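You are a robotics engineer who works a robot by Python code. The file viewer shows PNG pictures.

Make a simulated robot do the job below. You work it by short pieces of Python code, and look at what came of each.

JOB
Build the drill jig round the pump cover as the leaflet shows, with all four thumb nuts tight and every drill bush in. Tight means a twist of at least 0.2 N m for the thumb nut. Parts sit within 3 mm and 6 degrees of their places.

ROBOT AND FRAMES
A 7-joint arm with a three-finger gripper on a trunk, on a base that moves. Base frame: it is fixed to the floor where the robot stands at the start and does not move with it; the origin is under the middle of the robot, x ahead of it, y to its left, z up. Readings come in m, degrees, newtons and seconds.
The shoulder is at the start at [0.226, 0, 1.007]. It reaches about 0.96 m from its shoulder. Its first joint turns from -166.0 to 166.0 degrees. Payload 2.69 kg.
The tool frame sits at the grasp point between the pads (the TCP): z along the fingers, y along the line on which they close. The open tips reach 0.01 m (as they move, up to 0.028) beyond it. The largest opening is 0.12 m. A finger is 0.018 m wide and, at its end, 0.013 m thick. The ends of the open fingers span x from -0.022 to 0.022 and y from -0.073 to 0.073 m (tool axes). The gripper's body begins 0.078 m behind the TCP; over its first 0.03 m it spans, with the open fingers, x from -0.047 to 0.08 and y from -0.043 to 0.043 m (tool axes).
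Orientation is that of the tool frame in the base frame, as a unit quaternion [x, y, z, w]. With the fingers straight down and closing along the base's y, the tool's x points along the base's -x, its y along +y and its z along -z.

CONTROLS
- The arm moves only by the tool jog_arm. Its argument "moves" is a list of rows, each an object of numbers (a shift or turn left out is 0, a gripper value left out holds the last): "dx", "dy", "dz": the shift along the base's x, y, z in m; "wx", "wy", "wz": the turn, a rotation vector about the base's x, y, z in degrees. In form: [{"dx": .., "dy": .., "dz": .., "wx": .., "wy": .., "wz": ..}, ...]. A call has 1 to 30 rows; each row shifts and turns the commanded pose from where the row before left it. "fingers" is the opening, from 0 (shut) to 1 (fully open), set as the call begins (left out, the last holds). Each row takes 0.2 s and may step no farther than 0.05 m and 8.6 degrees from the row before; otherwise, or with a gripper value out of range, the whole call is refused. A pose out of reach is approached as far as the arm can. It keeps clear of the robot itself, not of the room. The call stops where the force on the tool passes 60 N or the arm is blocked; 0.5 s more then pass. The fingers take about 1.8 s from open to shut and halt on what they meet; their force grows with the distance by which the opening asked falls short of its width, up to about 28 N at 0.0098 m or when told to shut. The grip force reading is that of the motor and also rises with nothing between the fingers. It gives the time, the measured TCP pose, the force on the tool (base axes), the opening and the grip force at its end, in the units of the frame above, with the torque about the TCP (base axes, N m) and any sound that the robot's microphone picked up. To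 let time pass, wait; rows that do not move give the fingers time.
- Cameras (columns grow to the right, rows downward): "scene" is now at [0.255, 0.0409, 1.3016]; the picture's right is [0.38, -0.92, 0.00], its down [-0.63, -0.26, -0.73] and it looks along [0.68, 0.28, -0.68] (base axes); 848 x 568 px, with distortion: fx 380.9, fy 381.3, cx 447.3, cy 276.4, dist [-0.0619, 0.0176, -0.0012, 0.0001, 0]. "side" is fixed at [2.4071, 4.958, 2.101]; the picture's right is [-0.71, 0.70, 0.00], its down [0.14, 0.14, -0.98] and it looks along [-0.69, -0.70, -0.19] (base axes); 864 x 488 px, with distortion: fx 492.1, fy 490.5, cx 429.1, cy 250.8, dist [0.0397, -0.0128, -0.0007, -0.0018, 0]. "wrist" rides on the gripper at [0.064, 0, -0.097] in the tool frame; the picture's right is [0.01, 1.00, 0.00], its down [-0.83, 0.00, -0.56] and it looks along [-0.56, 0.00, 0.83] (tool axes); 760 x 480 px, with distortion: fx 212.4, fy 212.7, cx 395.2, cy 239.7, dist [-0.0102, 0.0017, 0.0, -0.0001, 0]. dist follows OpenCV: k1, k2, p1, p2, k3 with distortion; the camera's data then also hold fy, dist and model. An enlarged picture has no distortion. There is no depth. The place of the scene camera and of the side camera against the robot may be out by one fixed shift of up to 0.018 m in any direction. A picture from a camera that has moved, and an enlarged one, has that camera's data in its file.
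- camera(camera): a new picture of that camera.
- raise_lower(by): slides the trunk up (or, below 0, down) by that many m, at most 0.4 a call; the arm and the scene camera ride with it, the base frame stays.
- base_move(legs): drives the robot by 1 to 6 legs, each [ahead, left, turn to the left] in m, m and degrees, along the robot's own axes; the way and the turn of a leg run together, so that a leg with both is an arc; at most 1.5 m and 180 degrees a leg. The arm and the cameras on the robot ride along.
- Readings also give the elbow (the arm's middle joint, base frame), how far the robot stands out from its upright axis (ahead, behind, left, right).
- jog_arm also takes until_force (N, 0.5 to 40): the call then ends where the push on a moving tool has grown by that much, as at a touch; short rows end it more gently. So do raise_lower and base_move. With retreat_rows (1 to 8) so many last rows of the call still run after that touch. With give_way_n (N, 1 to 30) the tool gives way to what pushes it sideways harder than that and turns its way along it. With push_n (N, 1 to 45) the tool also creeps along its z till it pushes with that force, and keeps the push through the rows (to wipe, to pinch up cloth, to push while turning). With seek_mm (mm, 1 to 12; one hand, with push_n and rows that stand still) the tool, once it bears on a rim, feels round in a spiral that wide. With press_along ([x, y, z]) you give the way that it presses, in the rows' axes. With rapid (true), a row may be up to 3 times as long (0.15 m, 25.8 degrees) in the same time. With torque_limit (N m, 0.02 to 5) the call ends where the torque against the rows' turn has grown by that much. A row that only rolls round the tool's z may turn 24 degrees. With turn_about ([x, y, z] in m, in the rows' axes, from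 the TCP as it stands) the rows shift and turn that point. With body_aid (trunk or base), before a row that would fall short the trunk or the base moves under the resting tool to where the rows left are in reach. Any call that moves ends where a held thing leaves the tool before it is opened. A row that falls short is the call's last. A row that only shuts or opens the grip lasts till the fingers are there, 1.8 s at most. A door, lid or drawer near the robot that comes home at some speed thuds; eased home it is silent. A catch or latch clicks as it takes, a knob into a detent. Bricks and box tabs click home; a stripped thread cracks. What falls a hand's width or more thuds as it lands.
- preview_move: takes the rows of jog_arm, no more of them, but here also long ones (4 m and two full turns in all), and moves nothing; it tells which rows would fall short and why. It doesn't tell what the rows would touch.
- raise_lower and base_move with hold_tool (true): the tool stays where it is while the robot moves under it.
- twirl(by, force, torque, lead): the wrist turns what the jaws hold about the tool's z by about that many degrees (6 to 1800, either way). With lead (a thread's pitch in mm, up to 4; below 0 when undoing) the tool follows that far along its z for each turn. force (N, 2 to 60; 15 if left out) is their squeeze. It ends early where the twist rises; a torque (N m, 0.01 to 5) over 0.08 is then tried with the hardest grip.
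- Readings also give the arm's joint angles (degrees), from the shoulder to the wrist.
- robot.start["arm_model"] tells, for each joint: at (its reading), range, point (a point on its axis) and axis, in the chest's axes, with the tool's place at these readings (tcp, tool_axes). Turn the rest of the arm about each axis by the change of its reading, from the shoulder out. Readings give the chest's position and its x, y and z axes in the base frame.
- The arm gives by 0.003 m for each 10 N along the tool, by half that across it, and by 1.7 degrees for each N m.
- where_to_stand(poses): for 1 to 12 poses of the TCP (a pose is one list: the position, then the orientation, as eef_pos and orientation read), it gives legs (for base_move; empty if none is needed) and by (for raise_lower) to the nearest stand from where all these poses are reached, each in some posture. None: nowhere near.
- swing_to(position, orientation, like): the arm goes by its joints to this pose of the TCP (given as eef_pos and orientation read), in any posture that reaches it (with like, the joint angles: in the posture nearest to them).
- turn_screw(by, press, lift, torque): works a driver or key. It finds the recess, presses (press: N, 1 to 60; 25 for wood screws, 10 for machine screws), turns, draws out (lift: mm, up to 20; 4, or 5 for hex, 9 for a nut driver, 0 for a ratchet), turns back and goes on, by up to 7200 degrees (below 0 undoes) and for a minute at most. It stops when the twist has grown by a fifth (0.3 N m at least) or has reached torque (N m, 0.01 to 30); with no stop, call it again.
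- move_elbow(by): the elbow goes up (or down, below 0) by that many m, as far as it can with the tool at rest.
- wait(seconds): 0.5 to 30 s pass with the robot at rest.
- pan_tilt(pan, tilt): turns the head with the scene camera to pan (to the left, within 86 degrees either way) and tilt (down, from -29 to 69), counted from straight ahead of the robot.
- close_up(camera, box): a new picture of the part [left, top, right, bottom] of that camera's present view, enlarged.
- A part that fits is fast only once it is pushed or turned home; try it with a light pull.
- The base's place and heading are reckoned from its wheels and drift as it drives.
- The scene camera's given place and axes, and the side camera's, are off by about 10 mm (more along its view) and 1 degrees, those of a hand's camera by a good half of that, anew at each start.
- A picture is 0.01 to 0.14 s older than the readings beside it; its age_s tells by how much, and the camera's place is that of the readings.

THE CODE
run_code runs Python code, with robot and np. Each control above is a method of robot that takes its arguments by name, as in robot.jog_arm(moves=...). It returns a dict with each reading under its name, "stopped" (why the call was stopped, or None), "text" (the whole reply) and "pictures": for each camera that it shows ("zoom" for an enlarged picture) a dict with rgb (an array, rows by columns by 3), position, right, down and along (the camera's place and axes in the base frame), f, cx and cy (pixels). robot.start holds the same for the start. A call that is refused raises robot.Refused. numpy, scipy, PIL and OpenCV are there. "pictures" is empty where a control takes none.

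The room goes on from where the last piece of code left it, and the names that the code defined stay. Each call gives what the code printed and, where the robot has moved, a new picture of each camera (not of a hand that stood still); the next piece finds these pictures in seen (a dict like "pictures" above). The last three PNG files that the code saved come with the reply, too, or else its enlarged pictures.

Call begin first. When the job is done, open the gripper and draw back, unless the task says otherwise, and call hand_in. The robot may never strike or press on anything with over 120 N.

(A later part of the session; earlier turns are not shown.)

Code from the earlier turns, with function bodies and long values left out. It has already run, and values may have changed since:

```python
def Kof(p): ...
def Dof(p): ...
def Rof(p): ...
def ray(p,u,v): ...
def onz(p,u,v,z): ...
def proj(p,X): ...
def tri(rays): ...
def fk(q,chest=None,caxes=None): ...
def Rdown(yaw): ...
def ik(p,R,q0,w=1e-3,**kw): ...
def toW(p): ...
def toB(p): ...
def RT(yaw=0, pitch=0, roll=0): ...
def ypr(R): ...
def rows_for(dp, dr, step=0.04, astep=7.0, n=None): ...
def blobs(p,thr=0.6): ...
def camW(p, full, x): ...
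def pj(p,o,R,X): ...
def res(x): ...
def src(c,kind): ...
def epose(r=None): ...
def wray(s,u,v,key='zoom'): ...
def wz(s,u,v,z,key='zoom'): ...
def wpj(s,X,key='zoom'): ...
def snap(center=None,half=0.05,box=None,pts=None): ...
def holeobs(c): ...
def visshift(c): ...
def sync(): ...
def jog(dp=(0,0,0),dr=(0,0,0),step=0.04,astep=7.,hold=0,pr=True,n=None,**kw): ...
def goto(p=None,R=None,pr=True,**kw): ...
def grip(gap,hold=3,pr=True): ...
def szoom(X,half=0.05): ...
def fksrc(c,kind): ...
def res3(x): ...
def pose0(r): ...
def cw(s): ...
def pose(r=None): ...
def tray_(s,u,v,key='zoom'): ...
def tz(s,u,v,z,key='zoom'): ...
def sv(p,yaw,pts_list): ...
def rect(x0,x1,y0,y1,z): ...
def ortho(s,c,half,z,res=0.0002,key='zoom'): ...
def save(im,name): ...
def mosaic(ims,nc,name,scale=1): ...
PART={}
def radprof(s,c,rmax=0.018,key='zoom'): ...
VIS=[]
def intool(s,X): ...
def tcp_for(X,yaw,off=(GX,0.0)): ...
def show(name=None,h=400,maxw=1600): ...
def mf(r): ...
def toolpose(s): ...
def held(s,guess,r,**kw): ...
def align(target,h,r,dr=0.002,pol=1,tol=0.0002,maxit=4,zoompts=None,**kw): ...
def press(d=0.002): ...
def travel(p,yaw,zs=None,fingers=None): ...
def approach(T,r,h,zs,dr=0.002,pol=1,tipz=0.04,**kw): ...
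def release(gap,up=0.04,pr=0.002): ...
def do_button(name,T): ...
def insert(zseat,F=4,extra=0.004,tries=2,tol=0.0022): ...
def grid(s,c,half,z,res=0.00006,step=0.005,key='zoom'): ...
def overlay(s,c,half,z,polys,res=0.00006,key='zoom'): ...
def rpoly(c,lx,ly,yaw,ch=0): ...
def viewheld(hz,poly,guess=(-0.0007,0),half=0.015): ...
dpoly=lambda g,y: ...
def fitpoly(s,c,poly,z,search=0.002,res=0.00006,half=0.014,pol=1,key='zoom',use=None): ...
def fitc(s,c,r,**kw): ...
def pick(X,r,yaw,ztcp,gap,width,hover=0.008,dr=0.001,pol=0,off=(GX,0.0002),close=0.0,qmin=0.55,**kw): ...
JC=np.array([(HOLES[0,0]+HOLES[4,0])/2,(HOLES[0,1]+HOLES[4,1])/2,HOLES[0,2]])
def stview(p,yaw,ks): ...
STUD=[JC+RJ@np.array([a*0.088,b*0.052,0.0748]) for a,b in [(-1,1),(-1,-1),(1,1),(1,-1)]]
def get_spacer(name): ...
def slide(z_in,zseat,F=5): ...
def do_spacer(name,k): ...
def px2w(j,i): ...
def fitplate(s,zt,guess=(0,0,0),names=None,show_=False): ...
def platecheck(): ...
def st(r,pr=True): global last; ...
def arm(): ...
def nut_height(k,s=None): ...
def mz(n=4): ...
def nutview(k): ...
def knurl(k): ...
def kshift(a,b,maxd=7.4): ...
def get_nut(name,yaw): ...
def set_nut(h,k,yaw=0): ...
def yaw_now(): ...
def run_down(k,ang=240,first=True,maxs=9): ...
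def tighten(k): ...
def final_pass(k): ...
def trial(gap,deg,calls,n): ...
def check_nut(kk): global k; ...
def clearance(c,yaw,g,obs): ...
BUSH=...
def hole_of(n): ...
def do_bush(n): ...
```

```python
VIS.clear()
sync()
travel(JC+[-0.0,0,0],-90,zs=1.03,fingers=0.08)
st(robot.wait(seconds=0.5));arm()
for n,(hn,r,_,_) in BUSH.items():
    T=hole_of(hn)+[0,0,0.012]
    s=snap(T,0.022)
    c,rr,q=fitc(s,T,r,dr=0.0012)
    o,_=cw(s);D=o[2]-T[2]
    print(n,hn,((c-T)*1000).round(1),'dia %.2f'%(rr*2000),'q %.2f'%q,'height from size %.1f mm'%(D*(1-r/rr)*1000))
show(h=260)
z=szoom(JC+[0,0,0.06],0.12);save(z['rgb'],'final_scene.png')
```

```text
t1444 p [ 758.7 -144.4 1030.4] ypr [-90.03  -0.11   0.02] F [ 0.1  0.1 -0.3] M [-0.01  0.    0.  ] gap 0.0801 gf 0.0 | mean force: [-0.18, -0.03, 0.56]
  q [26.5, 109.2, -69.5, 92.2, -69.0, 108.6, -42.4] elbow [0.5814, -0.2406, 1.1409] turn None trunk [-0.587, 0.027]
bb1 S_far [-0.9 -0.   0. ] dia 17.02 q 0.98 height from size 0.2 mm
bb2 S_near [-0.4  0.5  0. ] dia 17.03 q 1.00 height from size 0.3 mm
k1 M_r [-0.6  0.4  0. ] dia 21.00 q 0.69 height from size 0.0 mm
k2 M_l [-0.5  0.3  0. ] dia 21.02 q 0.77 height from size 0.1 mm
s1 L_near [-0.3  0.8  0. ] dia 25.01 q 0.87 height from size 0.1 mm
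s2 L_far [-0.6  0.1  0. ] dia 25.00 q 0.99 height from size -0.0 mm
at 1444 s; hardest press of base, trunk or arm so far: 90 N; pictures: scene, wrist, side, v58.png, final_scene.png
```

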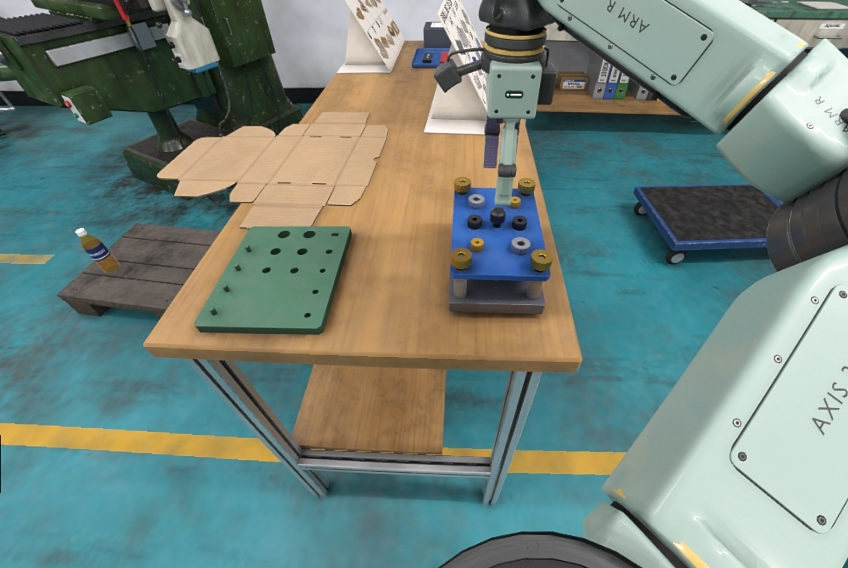

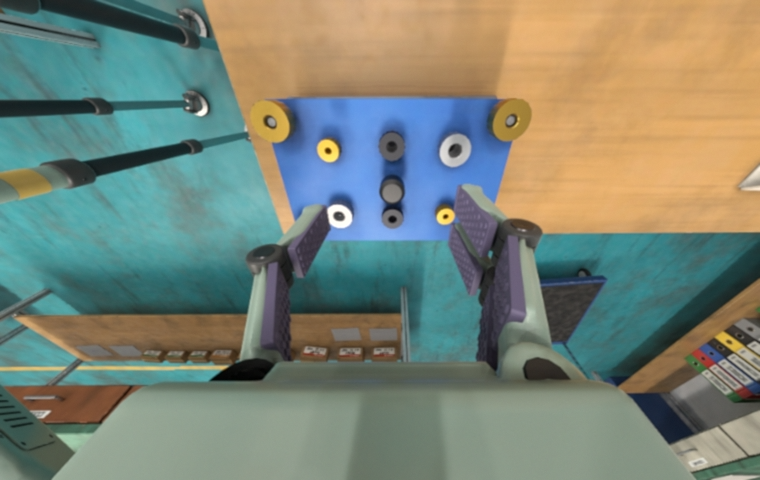

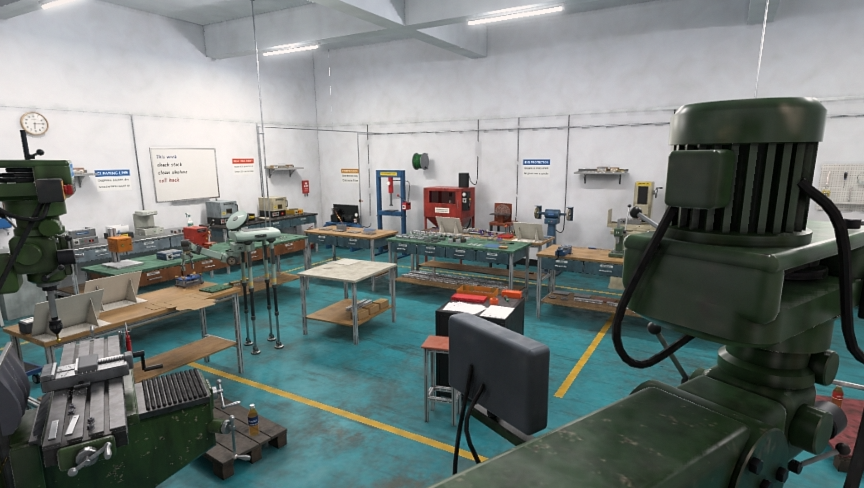

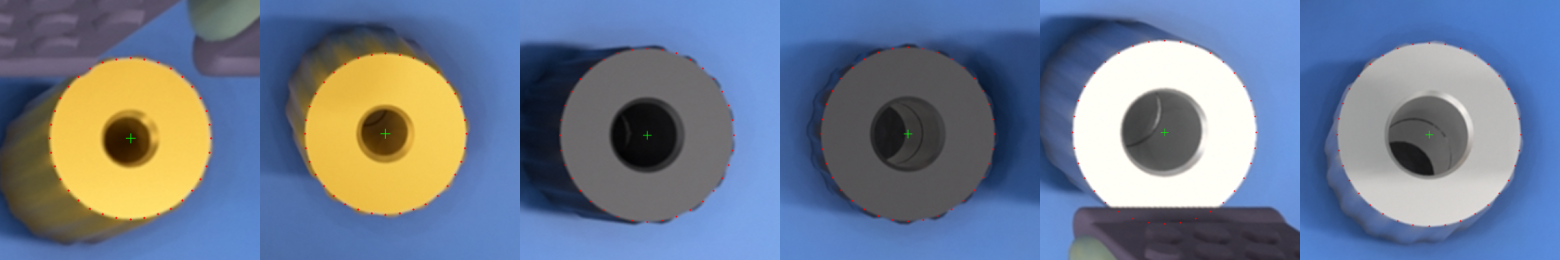

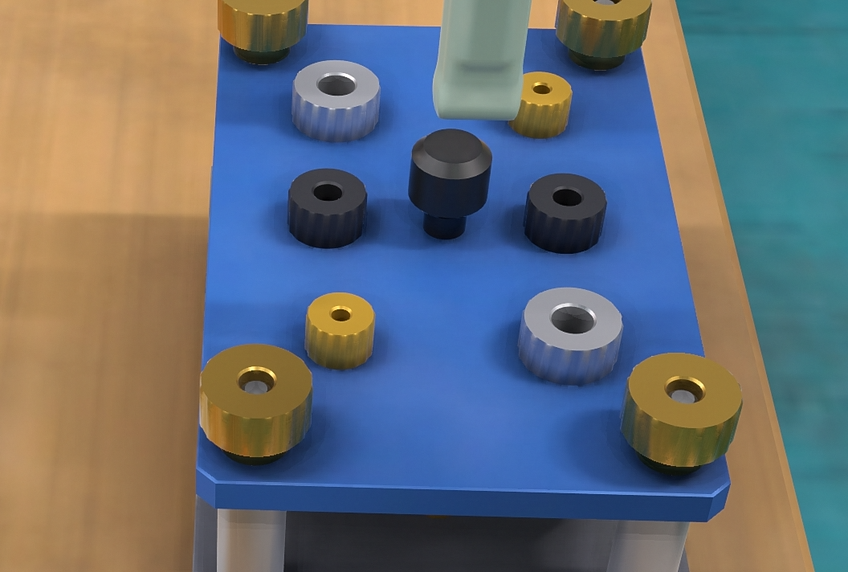

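```python
VIS.clear()
print(STUD)
jog([0,0,0.01],pr=False)
goto([JC[0],JC[1]-0.035,1.04],RT(-90),pr=False,fingers=1.0)
st(robot.wait(seconds=0.5));arm()
for k in (range(4) if not isinstance(STUD,dict) else STUD):
    nut_height(k)
show(h=260)
```

```text
[array([ 0.6715, -0.0942,  0.9542]), array([ 0.672 , -0.1982,  0.9542]), array([ 0.8475, -0.0933,  0.9542]), array([ 0.848 , -0.1973,  0.9542])]
t1446 p [ 758.5 -179.6 1040.7] ypr [-90.02  -0.13   0.16] F [-0.8 -0.9 -0.7] M [-0.01  0.02  0.  ] gap 0.1201 gf 0.0 | mean force: [-0.26, -0.15, 0.4]
  q [30.1, 110.0, -69.1, 90.7, -68.7, 109.3, -47.1] elbow [0.5665, -0.2531, 1.1447] turn None trunk [-0.587, 0.027]
 nut 0 top over stud top 2.63 mm (q 1.00 1.00, dia 5.6 27.1)
 nut 1 top over stud top 2.64 mm (q 1.00 1.00, dia 5.6 27.1)
 nut 2 top over stud top 2.70 mm (q 1.00 0.76, dia 5.6 27.2)
 nut 3 top over stud top 2.73 mm (q 0.93 0.78, dia 5.6 27.2)
at 1446 s; hardest press of base, trunk or arm so far: 90 N; pictures: scene, wrist, side, v59.png
```

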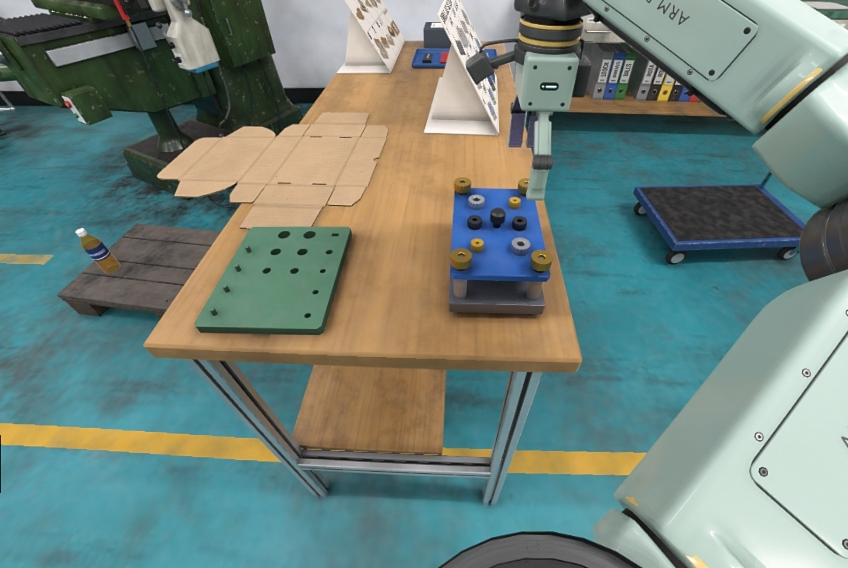

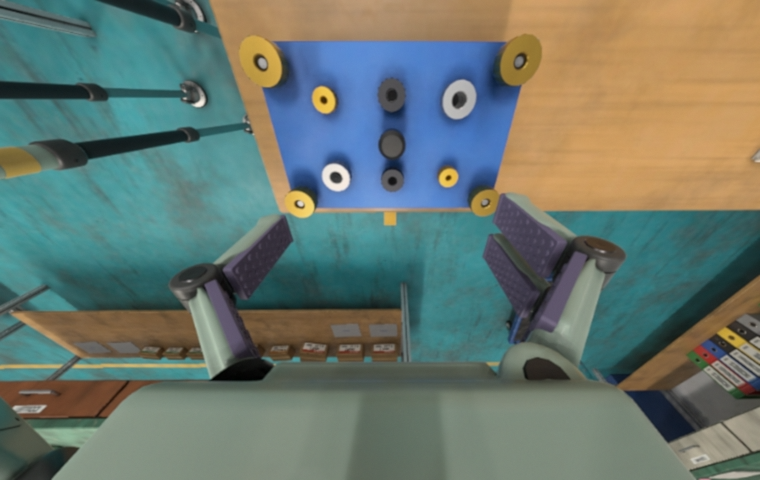

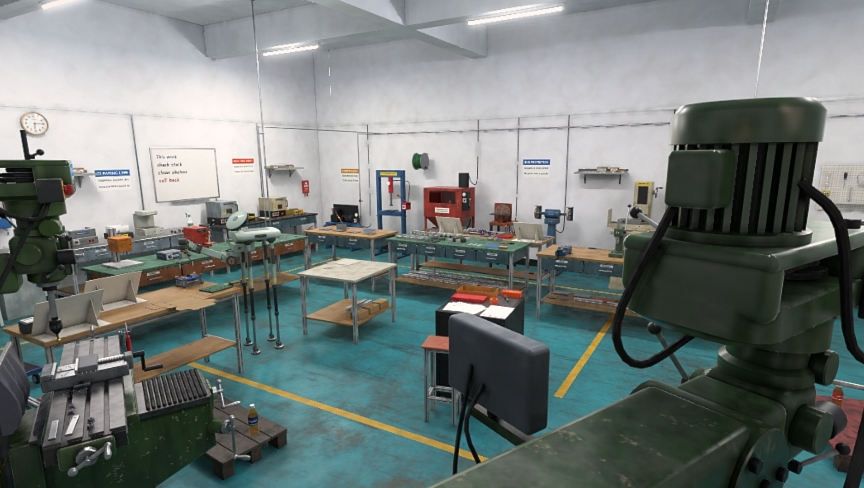

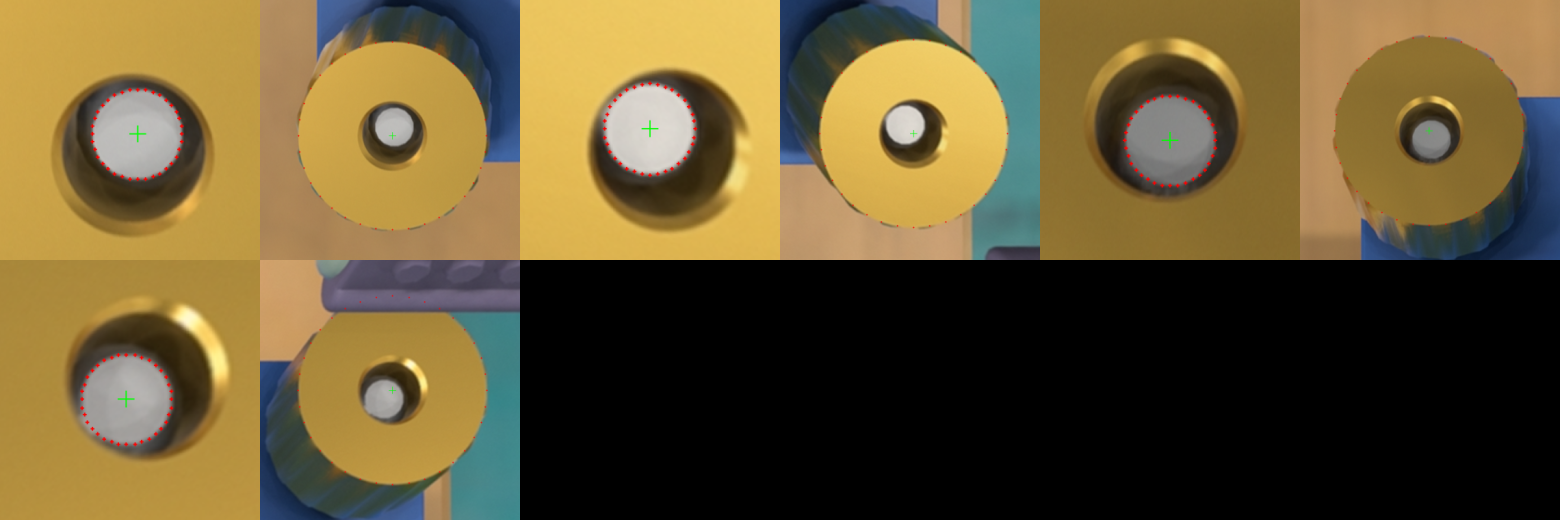

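```python
goto([0.76,-0.15,1.10],RT(-90),pr=False,fingers=1.0);st(robot.wait(seconds=0.5));arm()
goto([0.72,0.03,1.12],RT(-90),pr=False,fingers=1.0);st(robot.wait(seconds=1.0));arm()
z=szoom(JC+[0,0,0.04],0.17);save(z['rgb'],'final_scene.png')
```

```text
t1447 p [ 758.9 -147.8 1100.9] ypr [-90.03  -0.06   0.11] F [ 0.6 -0.  -0.7] M [-0.03 -0.01  0.01] gap 0.1201 gf 0.1 | mean force: [-0.06, 0.09, 0.2]
  q [24.5, 115.7, -67.1, 83.0, -65.1, 113.6, -46.0] elbow [0.5725, -0.2206, 1.1807] turn None trunk [-0.587, 0.027]
t1450 p [ 719.6   30.4 1120.1] ypr [-90.12  -0.13   0.2 ] F [-0.1 -0.4  0.1] M [ 0.02 -0.03  0.  ] gap 0.1201 gf 0.1 | mean force: [-0.2, -0.18, 0.16]
  q [5.7, 122.3, -70.3, 82.8, -58.4, 110.5, -26.3] elbow [0.5904, -0.1148, 1.2135] turn None trunk [-0.587, 0.027]
at 1450 s; hardest press of base, trunk or arm so far: 90 N; pictures: scene, wrist, side, final_scene.png
```

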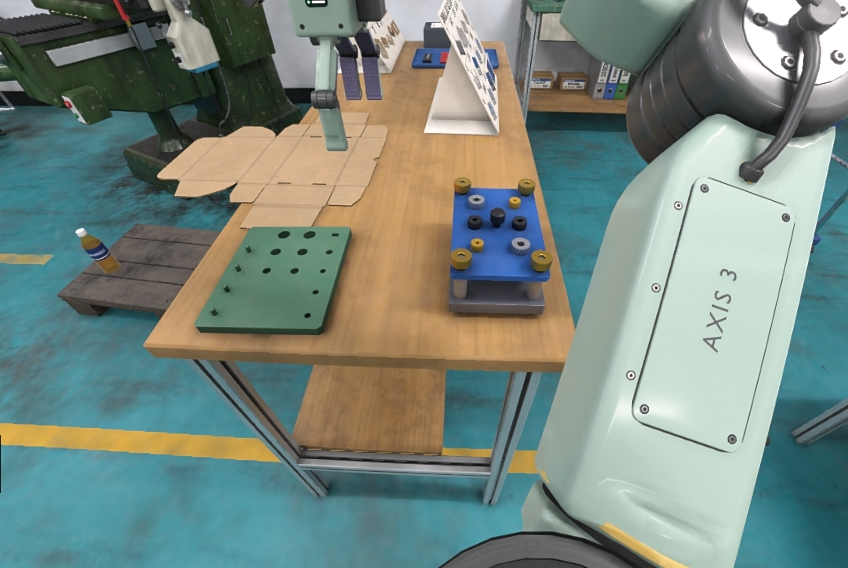

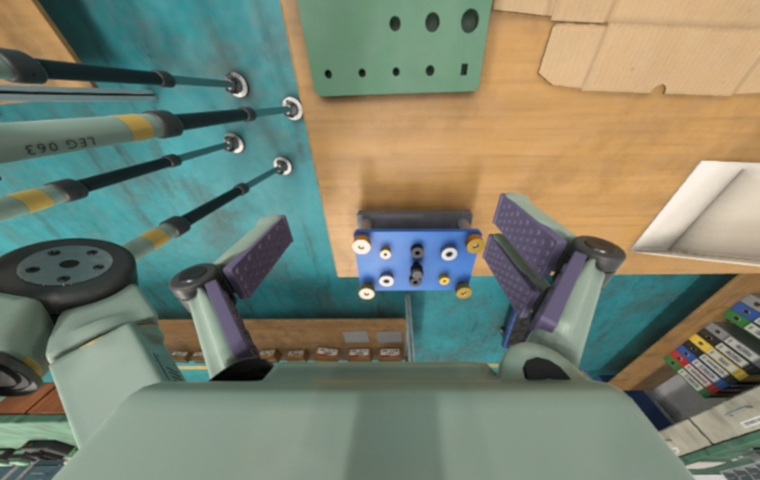

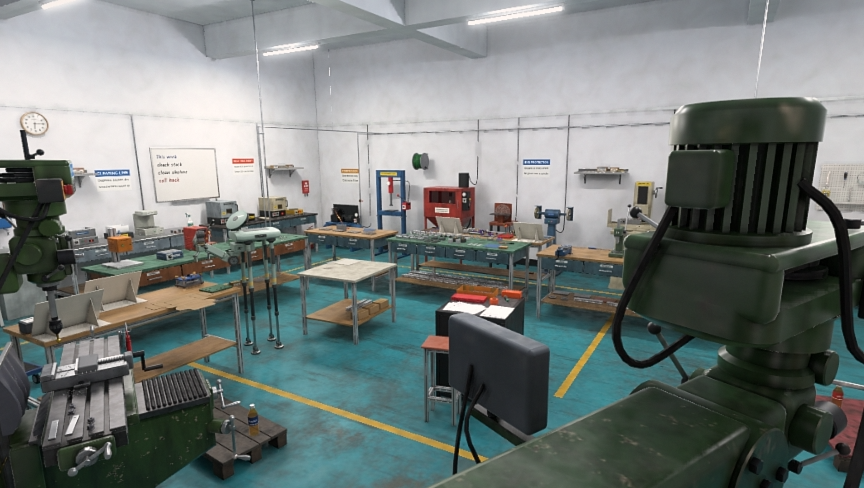

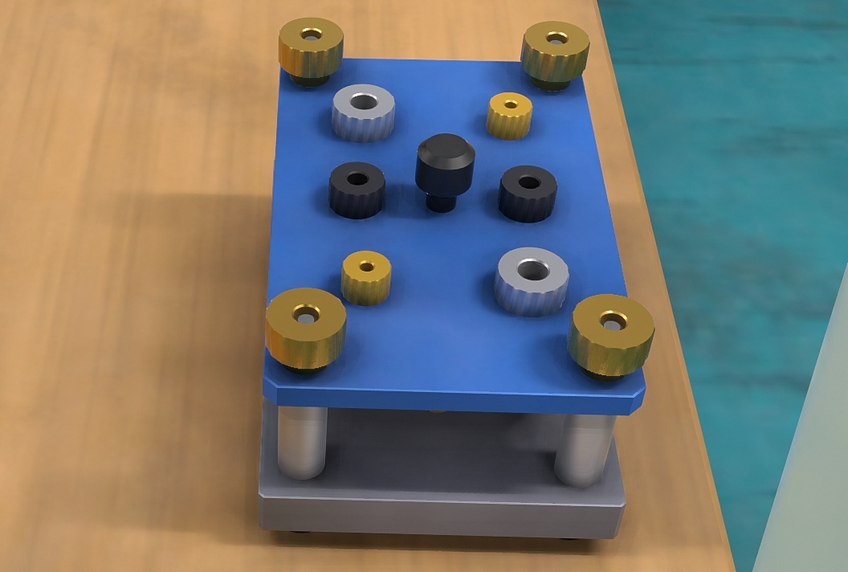

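Request:
hand_in()

```text
Handed in.
```

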